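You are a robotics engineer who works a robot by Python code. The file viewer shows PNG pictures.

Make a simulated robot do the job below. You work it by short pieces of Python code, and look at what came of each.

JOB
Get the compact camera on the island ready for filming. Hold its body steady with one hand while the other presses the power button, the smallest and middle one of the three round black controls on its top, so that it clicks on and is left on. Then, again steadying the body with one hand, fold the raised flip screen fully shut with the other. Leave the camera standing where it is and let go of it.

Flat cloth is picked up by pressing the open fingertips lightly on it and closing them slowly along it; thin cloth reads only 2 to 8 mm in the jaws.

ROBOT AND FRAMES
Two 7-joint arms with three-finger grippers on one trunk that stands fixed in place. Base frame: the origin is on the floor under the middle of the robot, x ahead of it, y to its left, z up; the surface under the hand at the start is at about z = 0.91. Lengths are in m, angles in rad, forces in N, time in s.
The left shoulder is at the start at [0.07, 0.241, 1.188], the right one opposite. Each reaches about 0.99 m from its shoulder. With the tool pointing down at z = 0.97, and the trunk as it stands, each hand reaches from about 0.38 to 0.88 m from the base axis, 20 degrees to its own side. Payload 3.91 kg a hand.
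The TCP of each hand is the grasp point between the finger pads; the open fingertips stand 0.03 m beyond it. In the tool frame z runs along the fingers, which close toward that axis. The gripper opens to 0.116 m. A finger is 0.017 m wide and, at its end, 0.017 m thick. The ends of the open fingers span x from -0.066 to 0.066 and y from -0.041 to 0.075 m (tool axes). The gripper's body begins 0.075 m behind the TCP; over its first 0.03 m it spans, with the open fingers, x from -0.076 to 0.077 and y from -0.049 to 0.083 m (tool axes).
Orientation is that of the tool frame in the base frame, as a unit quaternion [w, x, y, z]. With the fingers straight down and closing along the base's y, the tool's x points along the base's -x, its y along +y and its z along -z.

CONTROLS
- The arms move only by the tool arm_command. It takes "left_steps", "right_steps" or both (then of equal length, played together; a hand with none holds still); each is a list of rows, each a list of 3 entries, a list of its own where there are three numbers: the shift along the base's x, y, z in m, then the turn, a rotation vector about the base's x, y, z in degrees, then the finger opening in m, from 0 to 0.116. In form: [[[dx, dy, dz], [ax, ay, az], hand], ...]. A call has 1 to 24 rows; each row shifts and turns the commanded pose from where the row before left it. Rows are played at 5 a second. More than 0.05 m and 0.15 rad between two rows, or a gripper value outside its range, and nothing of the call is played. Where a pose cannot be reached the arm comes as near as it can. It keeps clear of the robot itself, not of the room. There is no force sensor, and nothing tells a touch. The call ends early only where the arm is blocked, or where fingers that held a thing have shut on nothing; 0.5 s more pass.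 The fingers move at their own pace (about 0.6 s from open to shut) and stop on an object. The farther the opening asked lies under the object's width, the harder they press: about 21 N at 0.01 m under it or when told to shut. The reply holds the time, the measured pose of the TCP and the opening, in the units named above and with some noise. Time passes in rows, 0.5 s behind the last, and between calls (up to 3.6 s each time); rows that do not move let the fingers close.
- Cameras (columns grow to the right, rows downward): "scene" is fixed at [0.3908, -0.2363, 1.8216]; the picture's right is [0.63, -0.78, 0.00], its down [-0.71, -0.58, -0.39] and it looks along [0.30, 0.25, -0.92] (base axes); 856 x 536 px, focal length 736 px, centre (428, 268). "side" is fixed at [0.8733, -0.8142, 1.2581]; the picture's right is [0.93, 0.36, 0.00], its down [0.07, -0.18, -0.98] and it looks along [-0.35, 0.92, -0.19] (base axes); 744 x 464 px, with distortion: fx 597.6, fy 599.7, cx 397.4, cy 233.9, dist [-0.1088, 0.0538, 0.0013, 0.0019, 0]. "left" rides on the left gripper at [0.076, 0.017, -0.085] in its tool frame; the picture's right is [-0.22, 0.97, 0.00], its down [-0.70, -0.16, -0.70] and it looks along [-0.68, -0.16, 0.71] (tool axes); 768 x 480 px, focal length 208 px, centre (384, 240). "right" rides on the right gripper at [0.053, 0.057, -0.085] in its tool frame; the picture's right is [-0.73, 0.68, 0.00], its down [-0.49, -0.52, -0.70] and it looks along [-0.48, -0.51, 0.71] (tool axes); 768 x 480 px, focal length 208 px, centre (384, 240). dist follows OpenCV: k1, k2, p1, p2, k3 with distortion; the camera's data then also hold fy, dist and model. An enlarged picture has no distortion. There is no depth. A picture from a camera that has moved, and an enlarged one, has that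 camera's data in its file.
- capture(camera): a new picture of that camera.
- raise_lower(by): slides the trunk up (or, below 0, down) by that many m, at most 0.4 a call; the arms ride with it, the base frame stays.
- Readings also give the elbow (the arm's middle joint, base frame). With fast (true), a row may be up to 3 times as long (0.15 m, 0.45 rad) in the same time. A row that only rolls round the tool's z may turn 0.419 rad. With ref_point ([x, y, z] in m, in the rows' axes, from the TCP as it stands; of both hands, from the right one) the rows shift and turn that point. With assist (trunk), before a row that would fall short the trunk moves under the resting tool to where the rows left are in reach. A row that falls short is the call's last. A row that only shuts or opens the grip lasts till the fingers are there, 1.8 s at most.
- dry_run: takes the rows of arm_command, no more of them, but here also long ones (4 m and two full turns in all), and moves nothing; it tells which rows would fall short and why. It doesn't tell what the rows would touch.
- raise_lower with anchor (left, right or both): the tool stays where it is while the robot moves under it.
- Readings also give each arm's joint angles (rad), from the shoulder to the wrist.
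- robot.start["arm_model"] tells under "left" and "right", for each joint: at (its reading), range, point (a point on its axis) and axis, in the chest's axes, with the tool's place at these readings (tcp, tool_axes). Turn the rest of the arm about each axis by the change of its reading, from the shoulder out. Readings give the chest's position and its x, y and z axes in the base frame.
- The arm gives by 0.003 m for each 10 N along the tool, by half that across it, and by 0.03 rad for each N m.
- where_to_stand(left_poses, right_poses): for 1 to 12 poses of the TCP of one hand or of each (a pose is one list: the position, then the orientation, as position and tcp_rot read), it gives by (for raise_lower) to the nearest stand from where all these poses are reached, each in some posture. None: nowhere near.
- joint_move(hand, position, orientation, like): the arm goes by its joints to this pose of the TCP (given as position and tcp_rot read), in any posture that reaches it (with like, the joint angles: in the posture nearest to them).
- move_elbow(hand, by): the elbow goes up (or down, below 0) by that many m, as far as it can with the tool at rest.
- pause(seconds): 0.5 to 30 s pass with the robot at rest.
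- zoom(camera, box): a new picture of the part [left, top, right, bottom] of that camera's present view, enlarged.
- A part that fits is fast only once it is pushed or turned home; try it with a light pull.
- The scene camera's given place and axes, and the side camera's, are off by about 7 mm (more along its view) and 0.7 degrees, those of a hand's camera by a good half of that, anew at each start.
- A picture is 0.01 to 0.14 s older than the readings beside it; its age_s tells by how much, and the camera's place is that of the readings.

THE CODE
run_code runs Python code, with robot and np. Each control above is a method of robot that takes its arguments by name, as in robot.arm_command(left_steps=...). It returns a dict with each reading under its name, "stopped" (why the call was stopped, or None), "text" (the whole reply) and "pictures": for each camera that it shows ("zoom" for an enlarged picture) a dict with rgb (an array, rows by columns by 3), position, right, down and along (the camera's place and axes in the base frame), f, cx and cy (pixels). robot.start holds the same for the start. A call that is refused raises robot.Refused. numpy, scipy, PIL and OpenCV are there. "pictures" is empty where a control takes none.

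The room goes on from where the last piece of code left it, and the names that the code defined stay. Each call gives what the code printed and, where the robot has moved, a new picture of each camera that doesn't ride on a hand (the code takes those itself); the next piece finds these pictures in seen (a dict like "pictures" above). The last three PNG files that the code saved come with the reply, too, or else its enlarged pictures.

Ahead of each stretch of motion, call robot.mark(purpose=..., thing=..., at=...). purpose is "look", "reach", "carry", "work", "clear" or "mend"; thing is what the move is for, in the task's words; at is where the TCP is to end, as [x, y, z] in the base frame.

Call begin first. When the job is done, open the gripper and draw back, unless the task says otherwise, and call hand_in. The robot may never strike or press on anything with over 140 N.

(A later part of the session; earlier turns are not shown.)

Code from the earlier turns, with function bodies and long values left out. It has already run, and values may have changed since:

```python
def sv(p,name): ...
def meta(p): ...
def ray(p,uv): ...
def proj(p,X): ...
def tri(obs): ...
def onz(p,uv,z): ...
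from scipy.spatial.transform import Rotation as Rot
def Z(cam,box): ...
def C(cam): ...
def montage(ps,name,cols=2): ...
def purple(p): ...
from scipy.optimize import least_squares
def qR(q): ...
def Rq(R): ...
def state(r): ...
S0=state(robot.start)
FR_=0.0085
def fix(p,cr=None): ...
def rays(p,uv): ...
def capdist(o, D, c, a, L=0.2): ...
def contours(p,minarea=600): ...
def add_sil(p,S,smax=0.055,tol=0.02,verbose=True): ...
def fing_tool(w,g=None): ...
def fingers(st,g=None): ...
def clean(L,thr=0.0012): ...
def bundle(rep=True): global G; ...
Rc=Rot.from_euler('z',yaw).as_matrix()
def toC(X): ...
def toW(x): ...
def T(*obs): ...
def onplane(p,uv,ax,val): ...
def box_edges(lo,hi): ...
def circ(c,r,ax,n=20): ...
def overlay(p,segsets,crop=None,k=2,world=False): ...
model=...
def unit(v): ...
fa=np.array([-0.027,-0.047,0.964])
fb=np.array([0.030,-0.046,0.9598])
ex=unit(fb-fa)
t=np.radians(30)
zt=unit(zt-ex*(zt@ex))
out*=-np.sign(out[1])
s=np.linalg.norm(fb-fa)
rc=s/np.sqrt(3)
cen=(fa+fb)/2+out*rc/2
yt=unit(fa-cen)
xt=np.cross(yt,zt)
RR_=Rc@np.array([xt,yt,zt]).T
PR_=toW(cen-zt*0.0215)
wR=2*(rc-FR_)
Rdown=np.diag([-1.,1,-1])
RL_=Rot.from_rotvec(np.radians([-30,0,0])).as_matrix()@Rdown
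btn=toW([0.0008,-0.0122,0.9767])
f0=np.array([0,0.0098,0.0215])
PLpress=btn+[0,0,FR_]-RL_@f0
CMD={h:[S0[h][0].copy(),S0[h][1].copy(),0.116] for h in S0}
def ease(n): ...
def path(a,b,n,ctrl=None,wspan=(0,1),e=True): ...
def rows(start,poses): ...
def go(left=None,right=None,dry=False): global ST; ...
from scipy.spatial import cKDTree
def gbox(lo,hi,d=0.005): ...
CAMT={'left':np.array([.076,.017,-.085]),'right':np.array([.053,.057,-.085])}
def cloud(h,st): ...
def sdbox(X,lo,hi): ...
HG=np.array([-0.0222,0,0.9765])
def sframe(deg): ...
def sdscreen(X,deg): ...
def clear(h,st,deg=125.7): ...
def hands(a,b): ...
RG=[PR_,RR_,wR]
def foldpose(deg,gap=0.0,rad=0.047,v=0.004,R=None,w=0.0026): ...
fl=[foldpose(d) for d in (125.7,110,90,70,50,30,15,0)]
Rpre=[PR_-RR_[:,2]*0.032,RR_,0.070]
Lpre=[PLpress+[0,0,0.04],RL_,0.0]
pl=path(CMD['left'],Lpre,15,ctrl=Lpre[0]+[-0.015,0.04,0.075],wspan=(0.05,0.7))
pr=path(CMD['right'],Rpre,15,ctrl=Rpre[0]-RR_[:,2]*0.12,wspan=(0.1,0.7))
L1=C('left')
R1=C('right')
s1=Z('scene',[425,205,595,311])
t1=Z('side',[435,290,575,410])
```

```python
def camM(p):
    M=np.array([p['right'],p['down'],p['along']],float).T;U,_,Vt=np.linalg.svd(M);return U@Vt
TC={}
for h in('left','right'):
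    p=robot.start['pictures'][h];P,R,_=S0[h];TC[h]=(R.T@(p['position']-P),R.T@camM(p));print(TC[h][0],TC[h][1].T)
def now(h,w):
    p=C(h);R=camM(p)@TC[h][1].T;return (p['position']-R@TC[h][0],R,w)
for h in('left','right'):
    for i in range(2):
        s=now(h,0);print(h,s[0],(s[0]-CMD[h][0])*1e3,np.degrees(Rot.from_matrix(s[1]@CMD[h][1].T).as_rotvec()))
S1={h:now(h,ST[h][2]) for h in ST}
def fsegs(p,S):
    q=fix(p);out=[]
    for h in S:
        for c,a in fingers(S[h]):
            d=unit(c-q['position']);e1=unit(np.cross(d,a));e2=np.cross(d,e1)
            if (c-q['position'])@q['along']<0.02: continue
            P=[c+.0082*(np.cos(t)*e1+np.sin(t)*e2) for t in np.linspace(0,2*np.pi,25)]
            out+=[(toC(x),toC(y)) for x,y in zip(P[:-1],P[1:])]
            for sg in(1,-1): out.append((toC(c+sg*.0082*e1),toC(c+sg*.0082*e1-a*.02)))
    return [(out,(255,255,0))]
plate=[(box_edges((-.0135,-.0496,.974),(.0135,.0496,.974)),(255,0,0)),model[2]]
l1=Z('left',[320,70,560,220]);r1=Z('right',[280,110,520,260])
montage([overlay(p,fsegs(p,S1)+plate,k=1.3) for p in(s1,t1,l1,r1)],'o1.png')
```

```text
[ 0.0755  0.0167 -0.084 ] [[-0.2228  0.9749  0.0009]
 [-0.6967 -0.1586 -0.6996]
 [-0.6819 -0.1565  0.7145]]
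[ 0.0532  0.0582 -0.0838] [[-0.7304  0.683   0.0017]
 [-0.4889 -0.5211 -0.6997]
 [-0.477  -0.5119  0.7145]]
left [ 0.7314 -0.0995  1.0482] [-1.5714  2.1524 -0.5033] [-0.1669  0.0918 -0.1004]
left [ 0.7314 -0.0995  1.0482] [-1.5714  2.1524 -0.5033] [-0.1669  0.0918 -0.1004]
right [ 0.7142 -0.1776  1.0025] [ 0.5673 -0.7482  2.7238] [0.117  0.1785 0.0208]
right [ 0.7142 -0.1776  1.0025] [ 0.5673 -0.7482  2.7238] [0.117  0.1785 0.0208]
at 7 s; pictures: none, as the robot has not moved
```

View /workdir/runs/start0/o1.png

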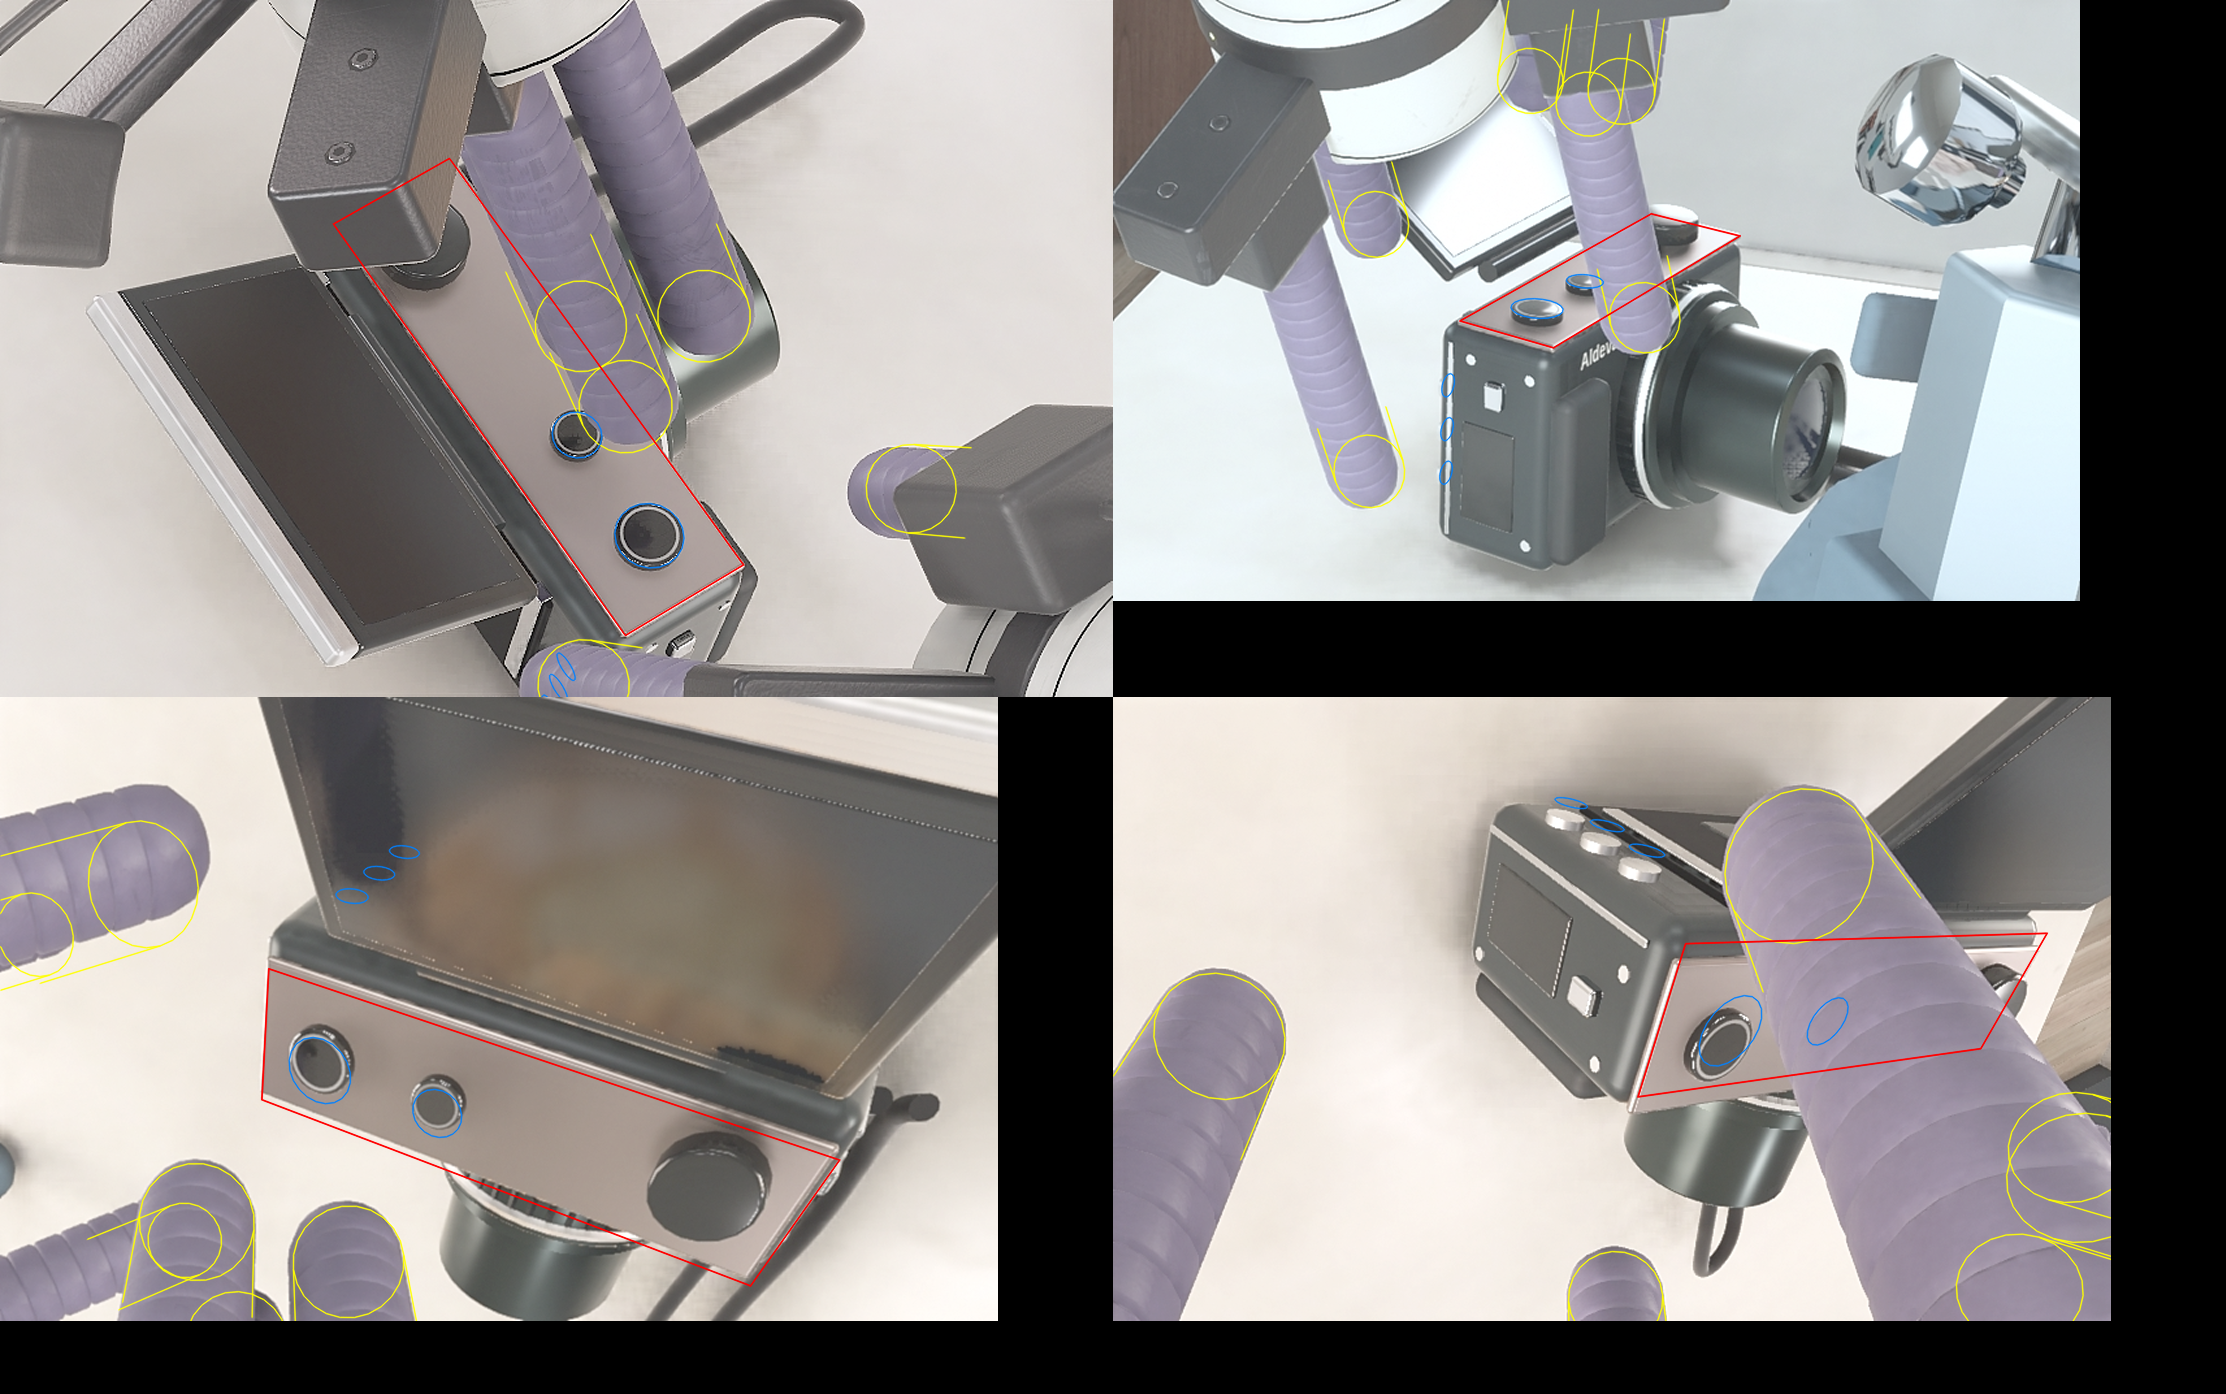

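```python
def fit_hands(pics,S,gate=0.005,hs=('left','right')):
    data=[]
    for p in pics:
        q=fix(p);H,W=p['rgb'].shape[:2]
        cs=contours(p,150)
        if not cs: continue
        c=np.concatenate(cs)[::8];c=c[(c[:,0]>3)&(c[:,1]>3)&(c[:,0]<W-3)&(c[:,1]<H-3)]
        data.append(rays(q,c))
    def st(x): return {h:(S[h][0]+x[6*i:6*i+3],Rot.from_rotvec(x[6*i+3:6*i+6]).as_matrix()@S[h][1],S[h][2]) for i,h in enumerate(hs)}
    def raw(x):
        Sx=st(x)
        return np.concatenate([np.min([capdist(o,D,c,a,0.085)[0] for h in hs for c,a in fingers(Sx[h])],0)-0.0080 for o,D in data])
    x=np.zeros(6*len(hs))
    for sc in(0.002,0.001,0.0004):
        k=np.abs(raw(x))<max(3*sc,0.001)
        f=lambda x:np.r_[raw(x)[k]/sc,x/np.tile([.005]*3+[.002]*3,len(hs))]
        x=least_squares(f,x,loss='cauchy',x_scale=.001).x
    print('inl',k.mean(),'sd mm',raw(x)[k].std()*1e3)
    for i,h in enumerate(hs): print(h,'off mm',x[6*i:6*i+3]*1e3,'deg',np.degrees(x[6*i+3:6*i+6]))
    return st(x)
def cmdS(): return {h:(CMD[h][0],CMD[h][1],ST[h][2]) for h in CMD}
s1b=Z('scene',[470,255,640,361]);t1b=Z('side',[440,225,580,312])
E1=fit_hands([s1,s1b,t1,t1b],cmdS())
for h in E1: print(h,[toC(c) for c,a in fingers(E1[h])])
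def handpic(p,st):
    h=p['cam'];q=dict(p);q['position']=st[0]+st[1]@TC[h][0];q['right'],q['down'],q['along']=(st[1]@TC[h][1]).T;return q
montage([overlay(p,fsegs(p,E1)+plate,k=1.2) for p in(s1b,t1,handpic(l1,E1['left']),handpic(r1,E1['right']))],'o2.png')
```

```text
inl 0.7264982373678026 sd mm 0.33464362645410145
left off mm [-0.4823  2.0471  0.5034] deg [0.1309 0.5807 0.443 ]
right off mm [-1.7045  1.7094  1.1061] deg [-0.0599  0.2153 -0.0188]
left [array([-0.0015, -0.0076,  1.0239]), array([ 0.015 , -0.0203,  1.0337]), array([-0.0068, -0.0276,  1.0339])]
right [array([-0.0359, -0.0574,  0.9961]), array([ 0.0395, -0.0561,  0.9903]), array([ 0.0002, -0.1136,  0.9605])]
at 9 s; pictures: none, as the robot has not moved
```

View /workdir/runs/start0/o2.png

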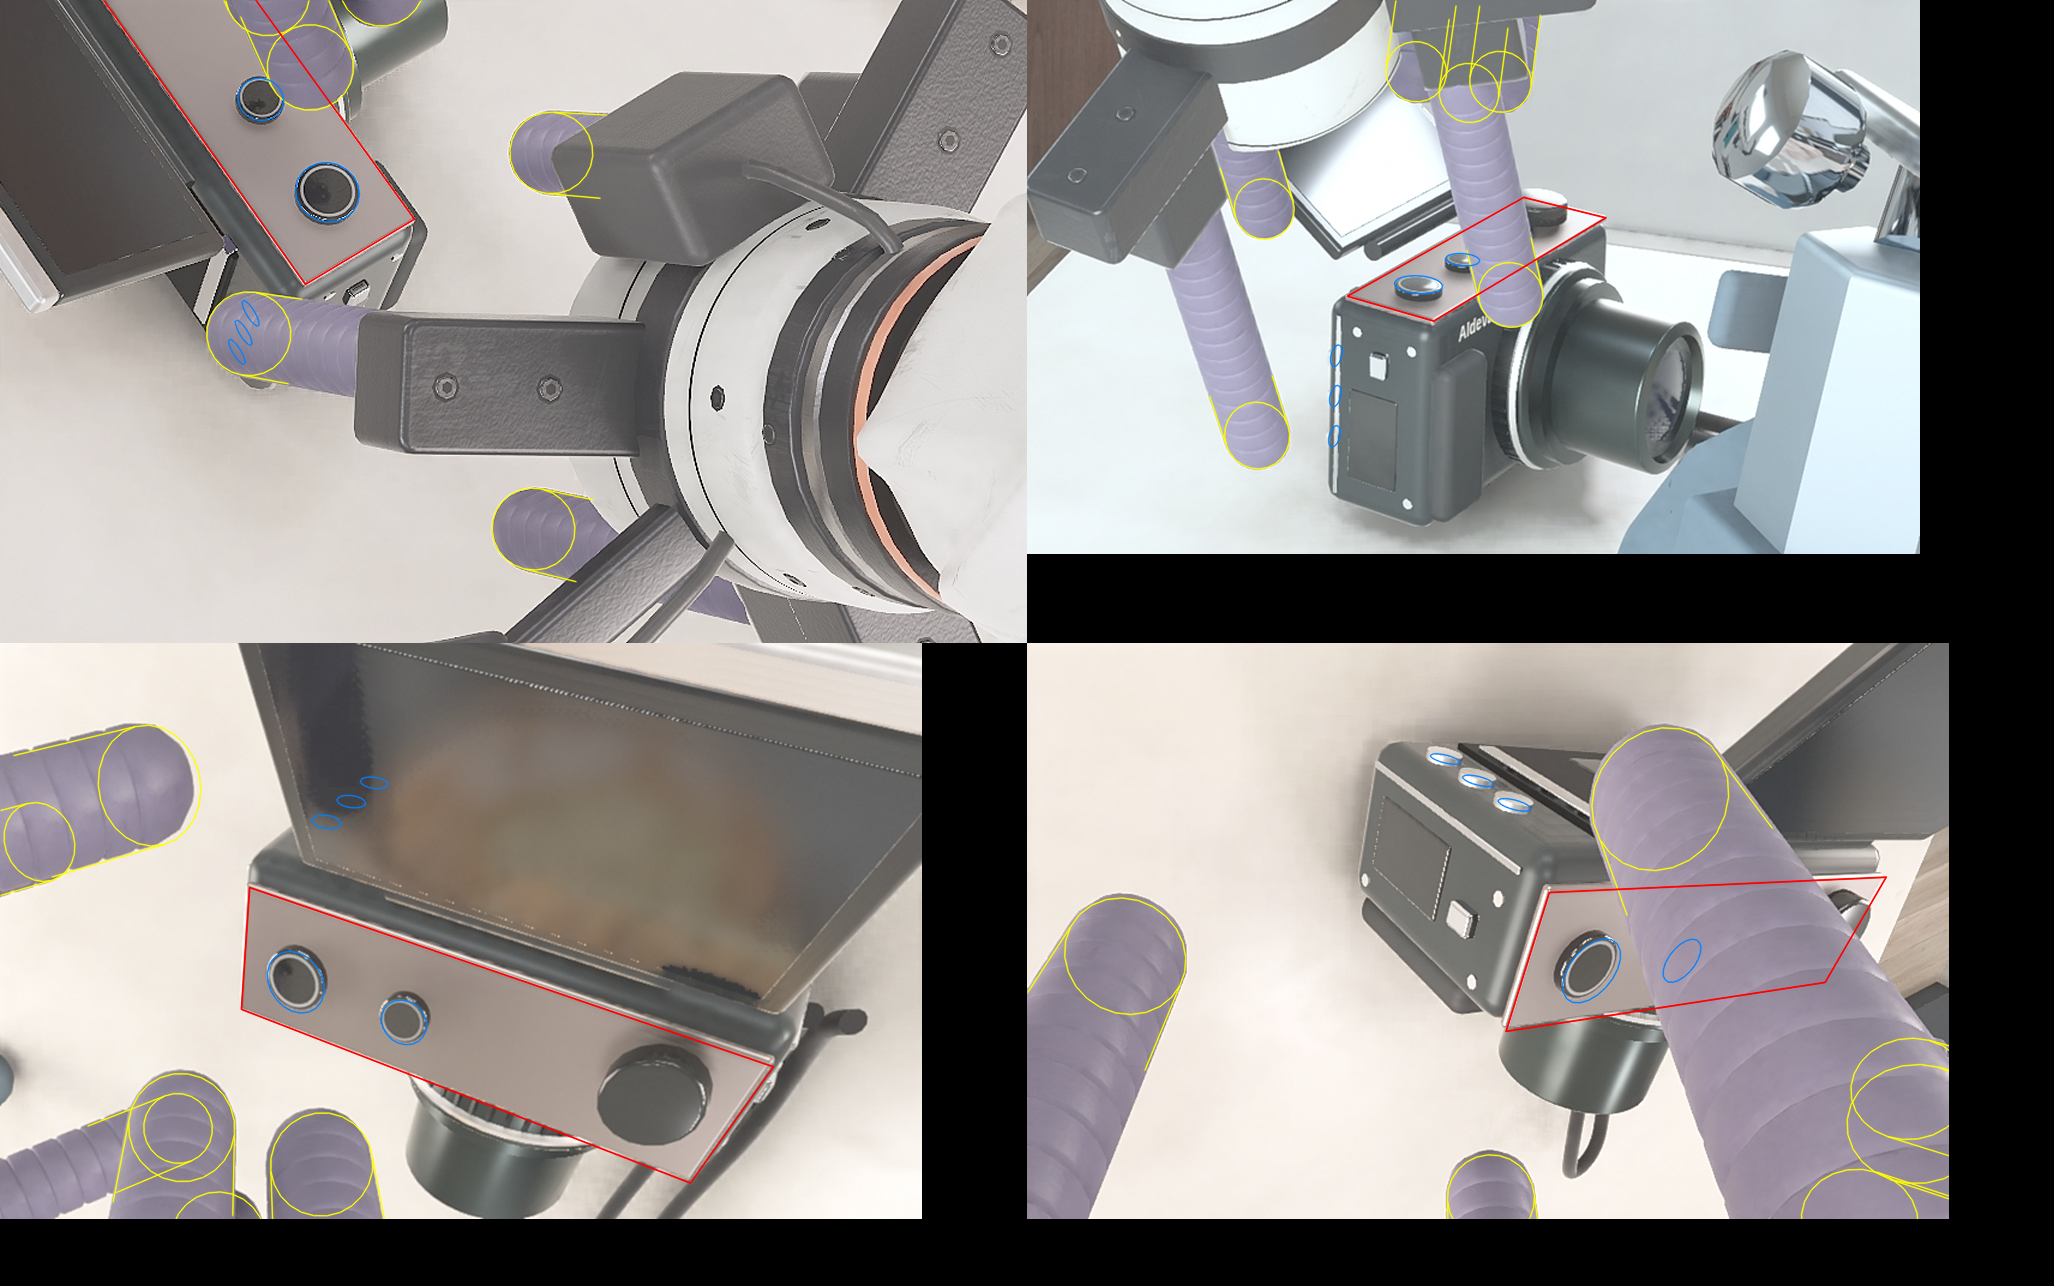

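```python
OFF={h:E1[h][0]-CMD[h][0] for h in E1}
robot.mark(purpose='reach',thing='camera body',at=[float(x) for x in PR_-OFF['right']])
go(right=path(CMD['right'],[PR_-OFF['right'],RR_,0.058],6,wspan=(0.3,1)))
N=[2]
def look(lbox=[320,70,560,220],rbox=[300,110,540,260],extra=[],fit=True):
    global E,VIEW
    N[0]+=1
    s=Z('scene',[430,225,600,331]);t=Z('side',[430,295,575,410]);l=Z('left',lbox);r=Z('right',rbox);VIEW=(s,t,l,r)
    if fit:
        S={h:(CMD[h][0]+OFF[h],CMD[h][1],ST[h][2]) for h in CMD}
        E=fit_hands([s,t],S)
        for h in E: print(h,[toC(c) for c,a in fingers(E[h])])
        montage([overlay(p,fsegs(p,E)+plate+extra,k=1) for p in(s,t,handpic(l,E['left']),handpic(r,E['right']))],'o%d.png'%N[0])
    montage([s,t,l,r],'p%d.png'%N[0])
look()
```

```text
clock: 10.2
left_position: [0.7322, -0.0996, 1.0495]
left_tcp_rot: [0.0, 0.0, 0.965, -0.261]
left_width: 0.0089
left_joint angles: [2.084, -0.016, 0.675, 1.012, 0.23, -1.159, 0.684]
left_elbow: [0.4054, 0.2145, 1.3491]
right_position: [0.7149, -0.1616, 0.9749]
right_tcp_rot: [0.132, -0.346, 0.901, 0.225]
right_width: 0.0592
right_joint angles: [1.58, 0.773, 1.517, 1.405, 1.59, 1.365, 2.562]
right_elbow: [0.3564, -0.4762, 1.1908]
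right joints allow a turn about the tool's z of: [0.349, -5.411]
trunk travel left (down, up): [-0.725, 0.115]
chest position: [0.0064, -0.0024, 1.1884]
chest axes: [[1.0, 0.0, -0.0051], [0.0, 1.0, 0.0013], [0.0051, -0.0013, 1.0]]
left err mm [-0.8011  2.0161  0.7805] deg [-0.269 -0.    -0.   ]
right err mm [-3.2069  0.9897  3.8011] deg [-0.0781  0.132   0.2428]
inl 0.8814627994955864 sd mm 0.2702078122096656
left off mm [-3.2039 -0.974   7.0948] deg [-0.0221  0.791   0.5776]
right off mm [-0.8657 -0.3539  0.5058] deg [0.0331 0.3421 0.0765]
left [array([-0.0043, -0.0097,  1.0311]), array([ 0.0121, -0.0222,  1.0408]), array([-0.0094, -0.0295,  1.0411])]
right [array([-0.0323, -0.0454,  0.9663]), array([ 0.0338, -0.0442,  0.961 ]), array([-0.0006, -0.0945,  0.935 ])]
at 10 s; pictures: scene, side, o3.png, p3.png
```

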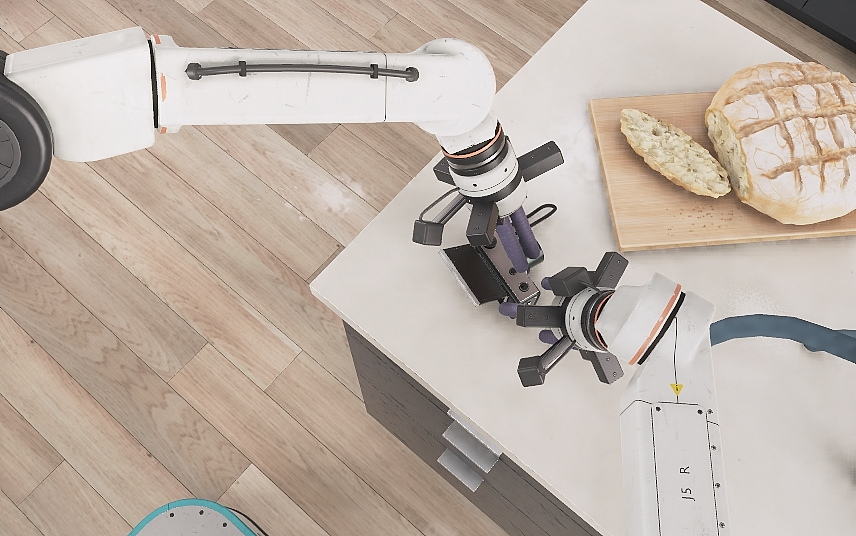

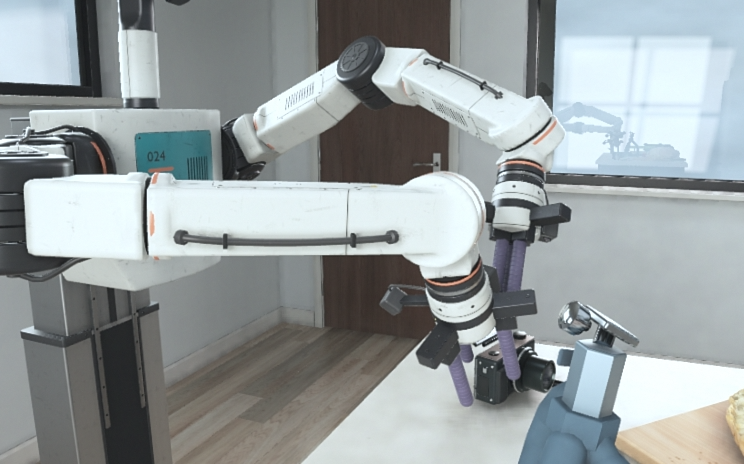

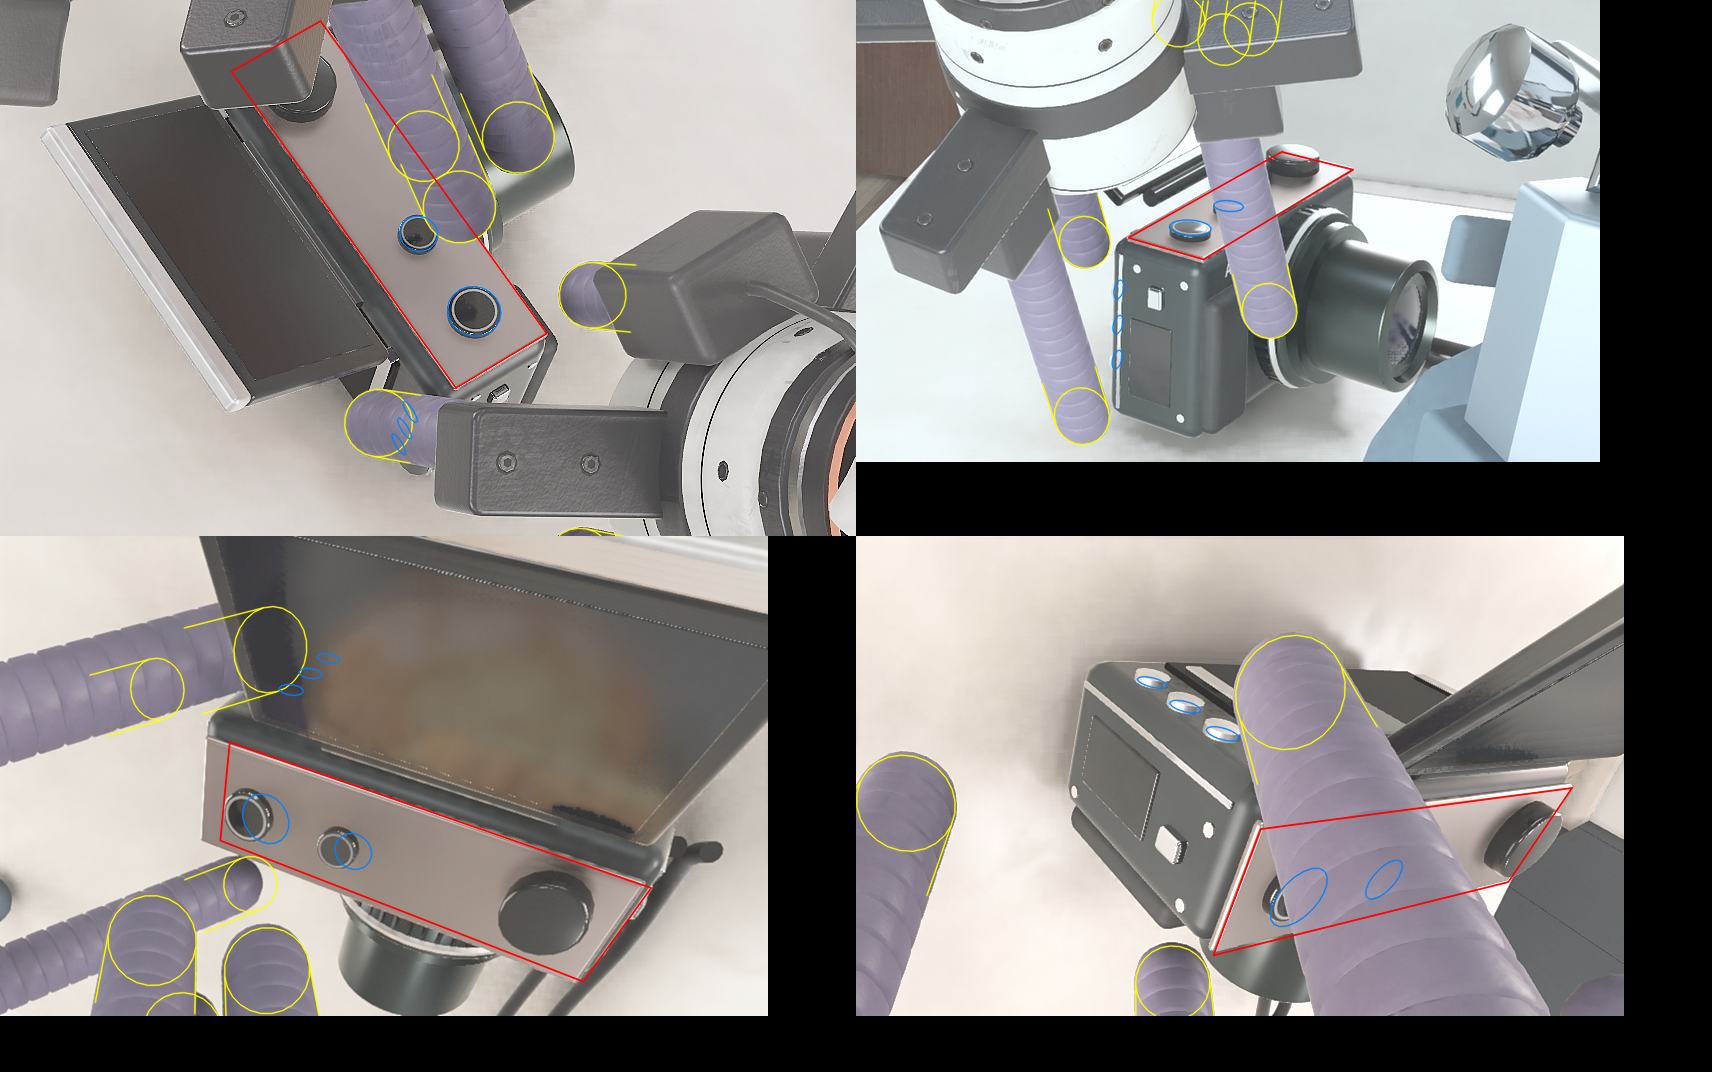

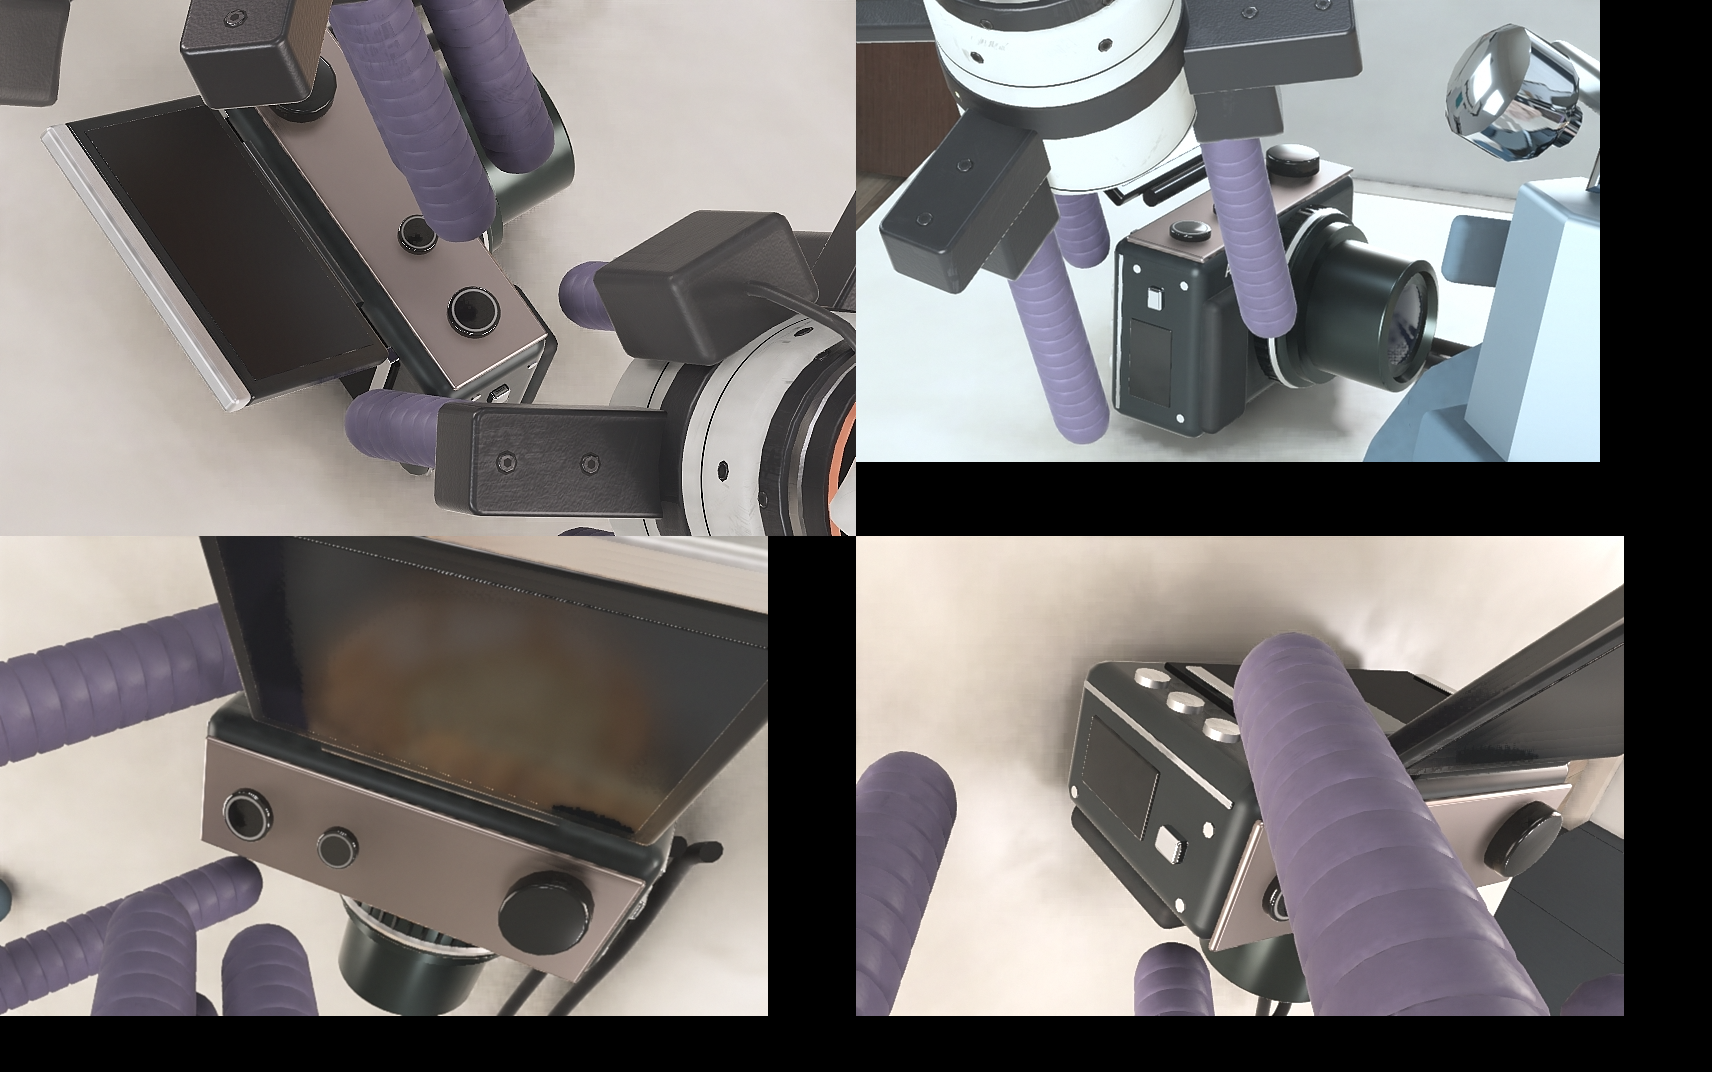

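```python
P=CMD['right'][0]+Rc@np.array([0.0005,0,-0.0004])
robot.mark(purpose='reach',thing='camera body',at=[float(x) for x in P])
go(right=[[P,RR_,w] for w in(0.052,0.046,0.040)])
look()
```

```text
clock: 11.3
left_position: [0.7325, -0.0995, 1.0494]
left_tcp_rot: [0.0, -0.001, 0.965, -0.261]
left_width: 0.0089
left_joint angles: [2.082, -0.017, 0.675, 1.011, 0.23, -1.159, 0.686]
left_elbow: [0.4054, 0.2145, 1.3491]
right_position: [0.7161, -0.1619, 0.9738]
right_tcp_rot: [0.132, -0.346, 0.902, 0.223]
right_width: 0.0485
right_joint angles: [1.581, 0.77, 1.515, 1.403, 1.588, 1.367, 2.559]
right_elbow: [0.3581, -0.4736, 1.1882]
right joints allow a turn about the tool's z of: [0.349, -5.411]
trunk travel left (down, up): [-0.725, 0.115]
chest position: [0.0066, -0.0024, 1.1884]
chest axes: [[1.0, 0.0, -0.0052], [0.0, 1.0, 0.0012], [0.0052, -0.0012, 1.0]]
left err mm [-0.5011  2.1161  0.6805] deg [-0.2689  0.0297  0.1107]
right err mm [-2.4823  0.8447  3.1011] deg [-0.3104  0.0683  0.1726]
inl 0.866751269035533 sd mm 0.3008159883687461
left off mm [-2.8839 -0.8237  6.7788] deg [-0.0151  0.8032  0.5221]
right off mm [-0.553  -0.2225  0.2253] deg [-0.0365  0.2314  0.24  ]
left [array([-0.004 , -0.0095,  1.0307]), array([ 0.0123, -0.022 ,  1.0404]), array([-0.0092, -0.0292,  1.0408])]
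right [array([-0.027 , -0.0475,  0.9638]), array([ 0.0298, -0.0463,  0.9594]), array([ 0.0004, -0.0897,  0.937 ])]
at 11 s; pictures: scene, side, o4.png, p4.png
```

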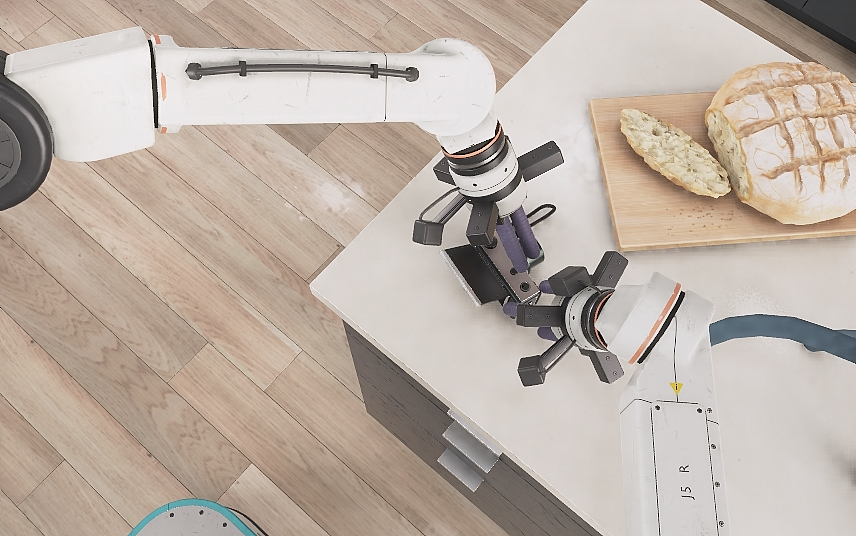

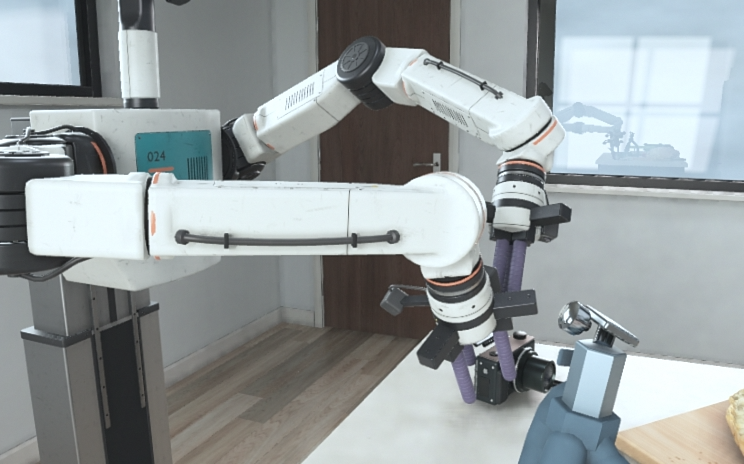

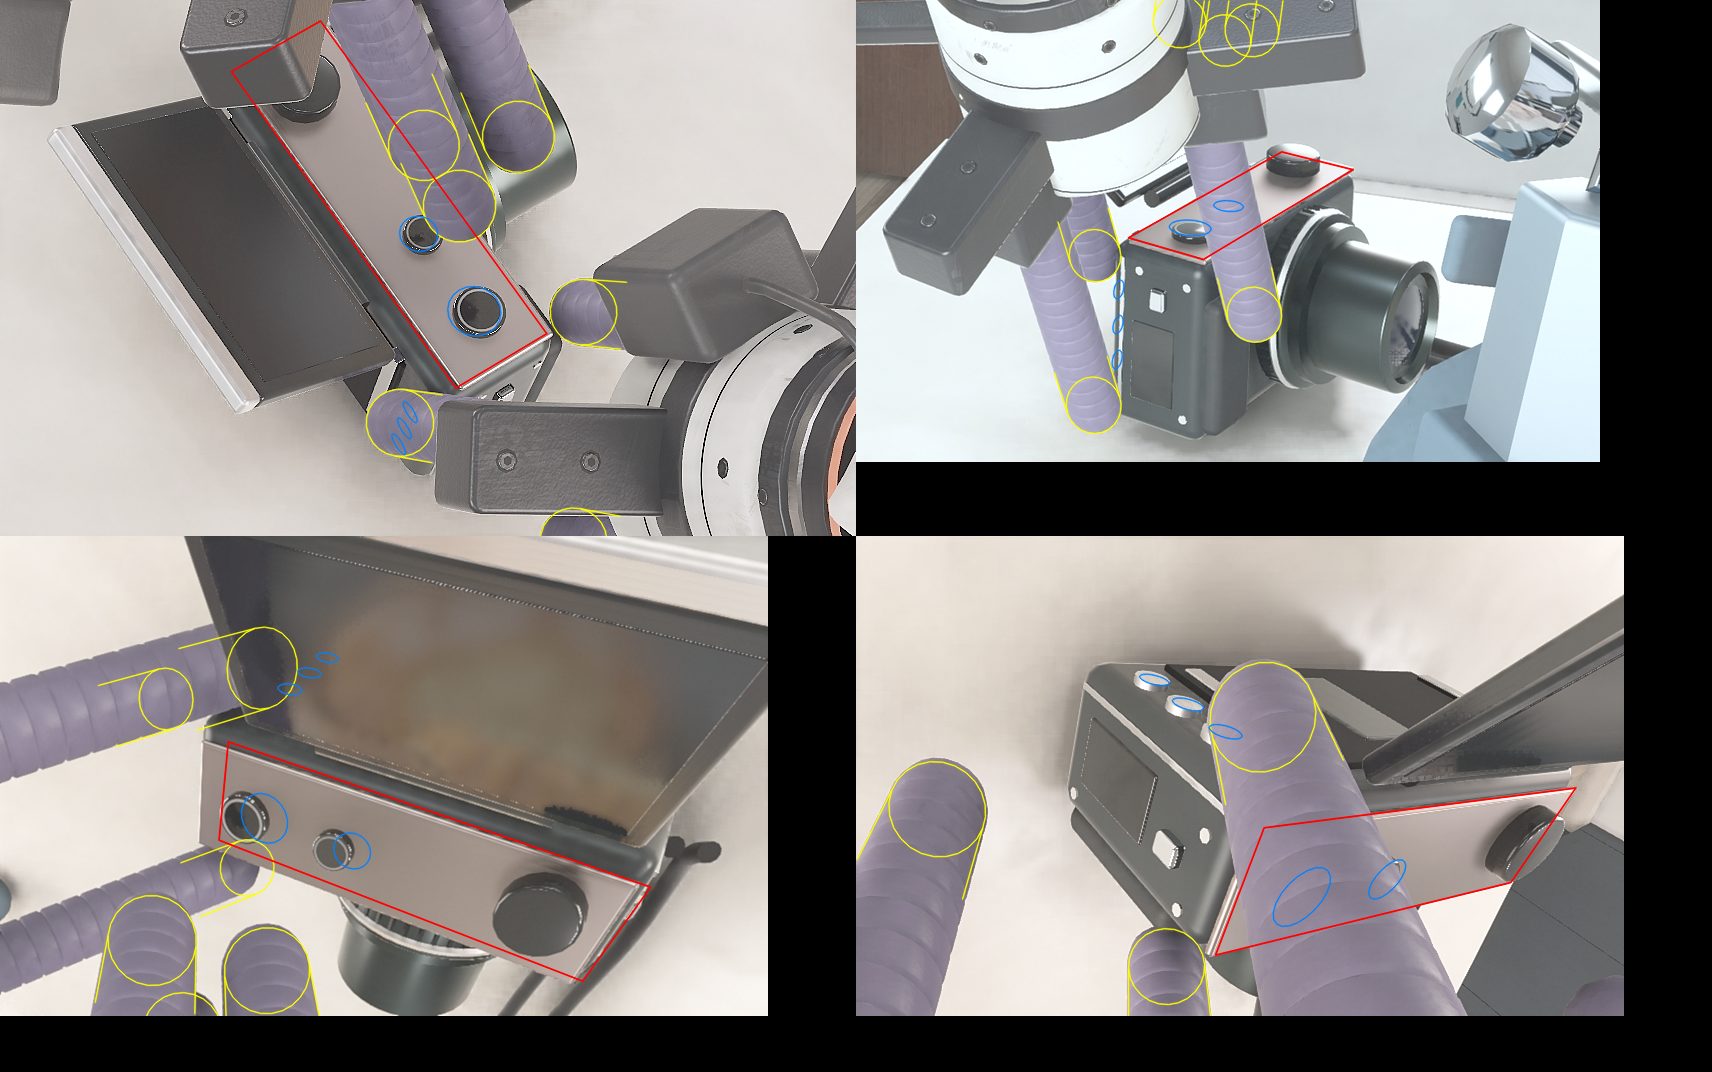

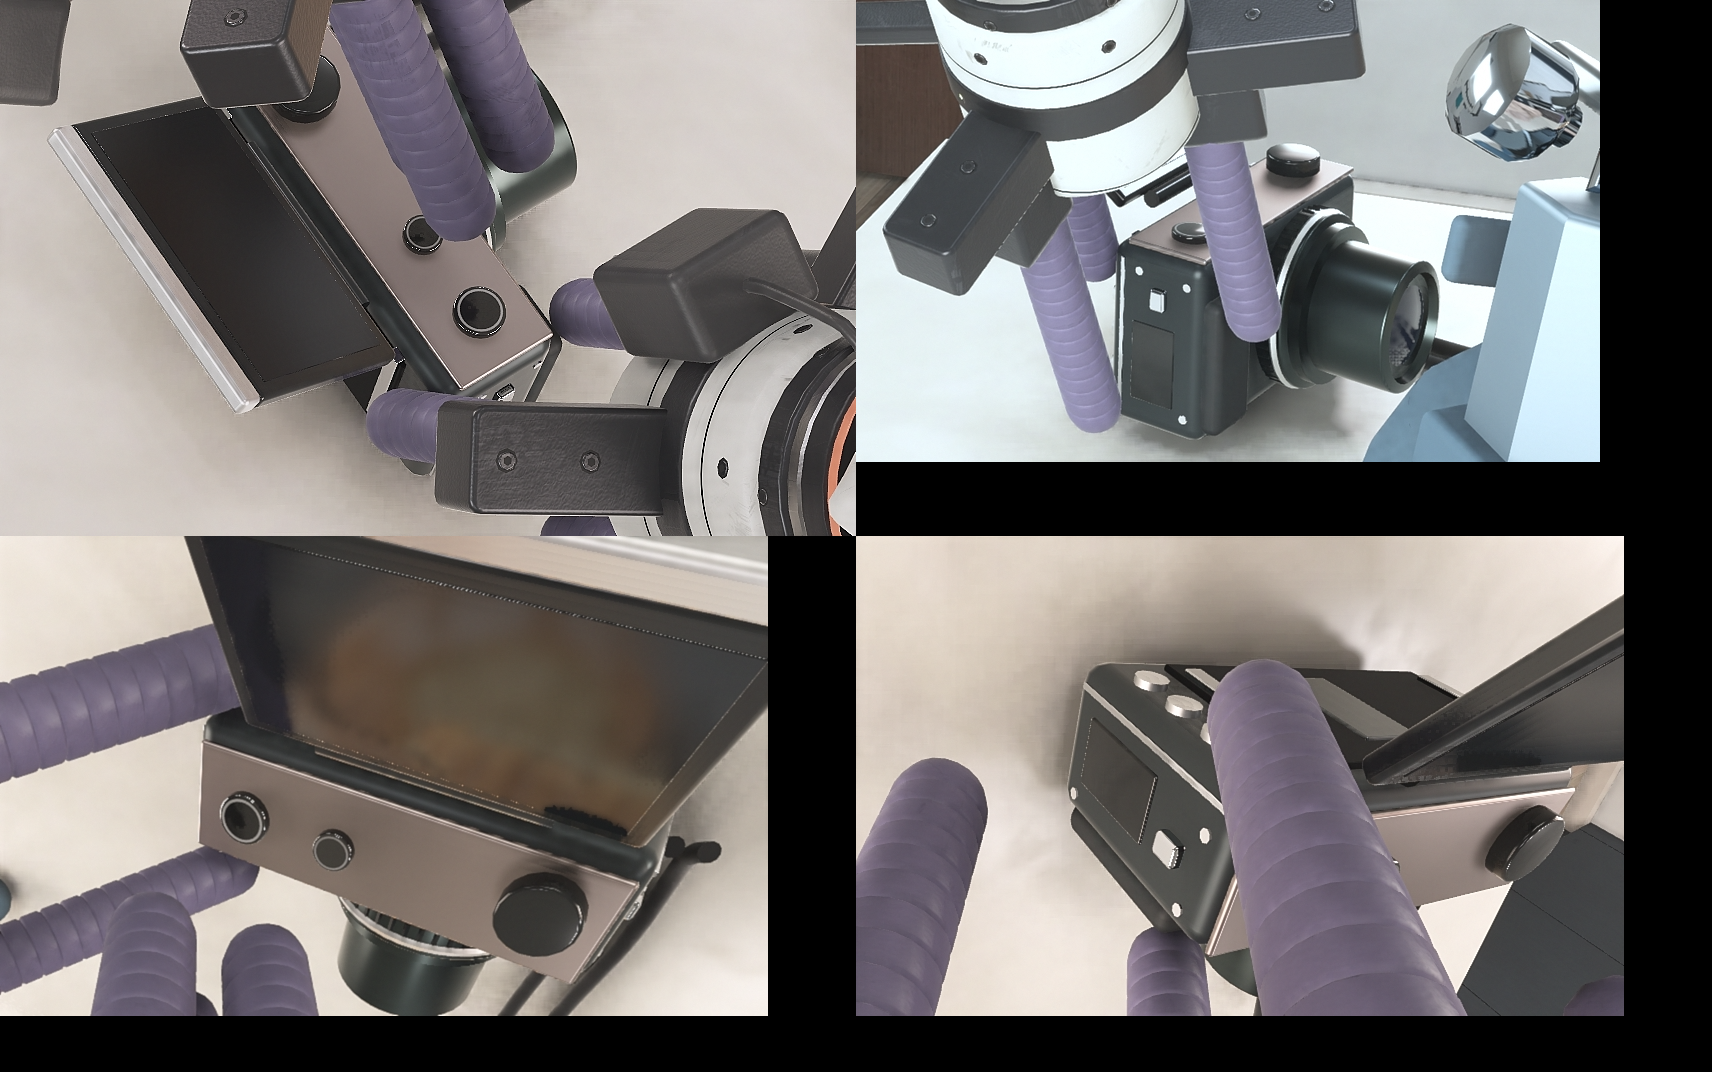

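```python
s,t,l,r=VIEW
Xb,e=T((s,(422,233)),(handpic(l,E1['left']),(331,315)));print(toC(Xb),e)
tip=fingers(E1['left'])[0][0]
Ptouch=CMD['left'][0]+(Xb+[0,0,FR_]-tip)
print(Ptouch)
robot.mark(purpose='reach',thing='power button',at=[float(x) for x in Ptouch])
go(left=path(CMD['left'],[Ptouch+[0,0,0.003],RL_,0],6,ctrl=Ptouch+[0,0,0.02]))
look(lbox=[300,120,500,245])
```

```text
[ 0.001  -0.0131  0.9774] [0.5 0.5]
[ 0.7337 -0.1076  1.0108]
clock: 13.0
left_position: [0.7316, -0.1072, 1.0143]
left_tcp_rot: [0.0, 0.0, 0.965, -0.261]
left_width: 0.0089
left_joint angles: [2.037, -0.033, 0.663, 1.011, 0.215, -1.1, 0.649]
left_elbow: [0.4123, 0.2087, 1.3322]
right_position: [0.7163, -0.1618, 0.9741]
right_tcp_rot: [0.132, -0.347, 0.901, 0.223]
right_width: 0.0485
right_joint angles: [1.583, 0.77, 1.513, 1.403, 1.587, 1.367, 2.56]
right_elbow: [0.3581, -0.4736, 1.1882]
left joints allow a turn about the tool's z of: [4.189, -2.618]
trunk travel left (down, up): [-0.725, 0.115]
chest position: [0.0067, -0.0024, 1.1884]
chest axes: [[1.0, 0.0, -0.0053], [0.0, 1.0, 0.0013], [0.0053, -0.0013, 1.0]]
left err mm [-2.051   0.4163  0.5259] deg [-0.269  0.     0.   ]
right err mm [-2.2823  0.9447  3.4011] deg [-0.3001  0.0272  0.3155]
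inl 0.7122439256788947 sd mm 0.31967571396510436
left off mm [-1.2637 -1.2777 -0.3175] deg [1.022  0.2004 1.2016]
right off mm [-0.2638 -0.2115  0.4779] deg [-0.0681  0.2834  0.3113]
left [array([ 0.0003, -0.0144,  0.9887]), array([ 0.0167, -0.0269,  0.9982]), array([-0.0048, -0.0344,  0.9983])]
right [array([-0.0268, -0.0475,  0.964 ]), array([ 0.03  , -0.0462,  0.9596]), array([ 0.0007, -0.0896,  0.9373])]
at 13 s; pictures: scene, side, o5.png, p5.png
```

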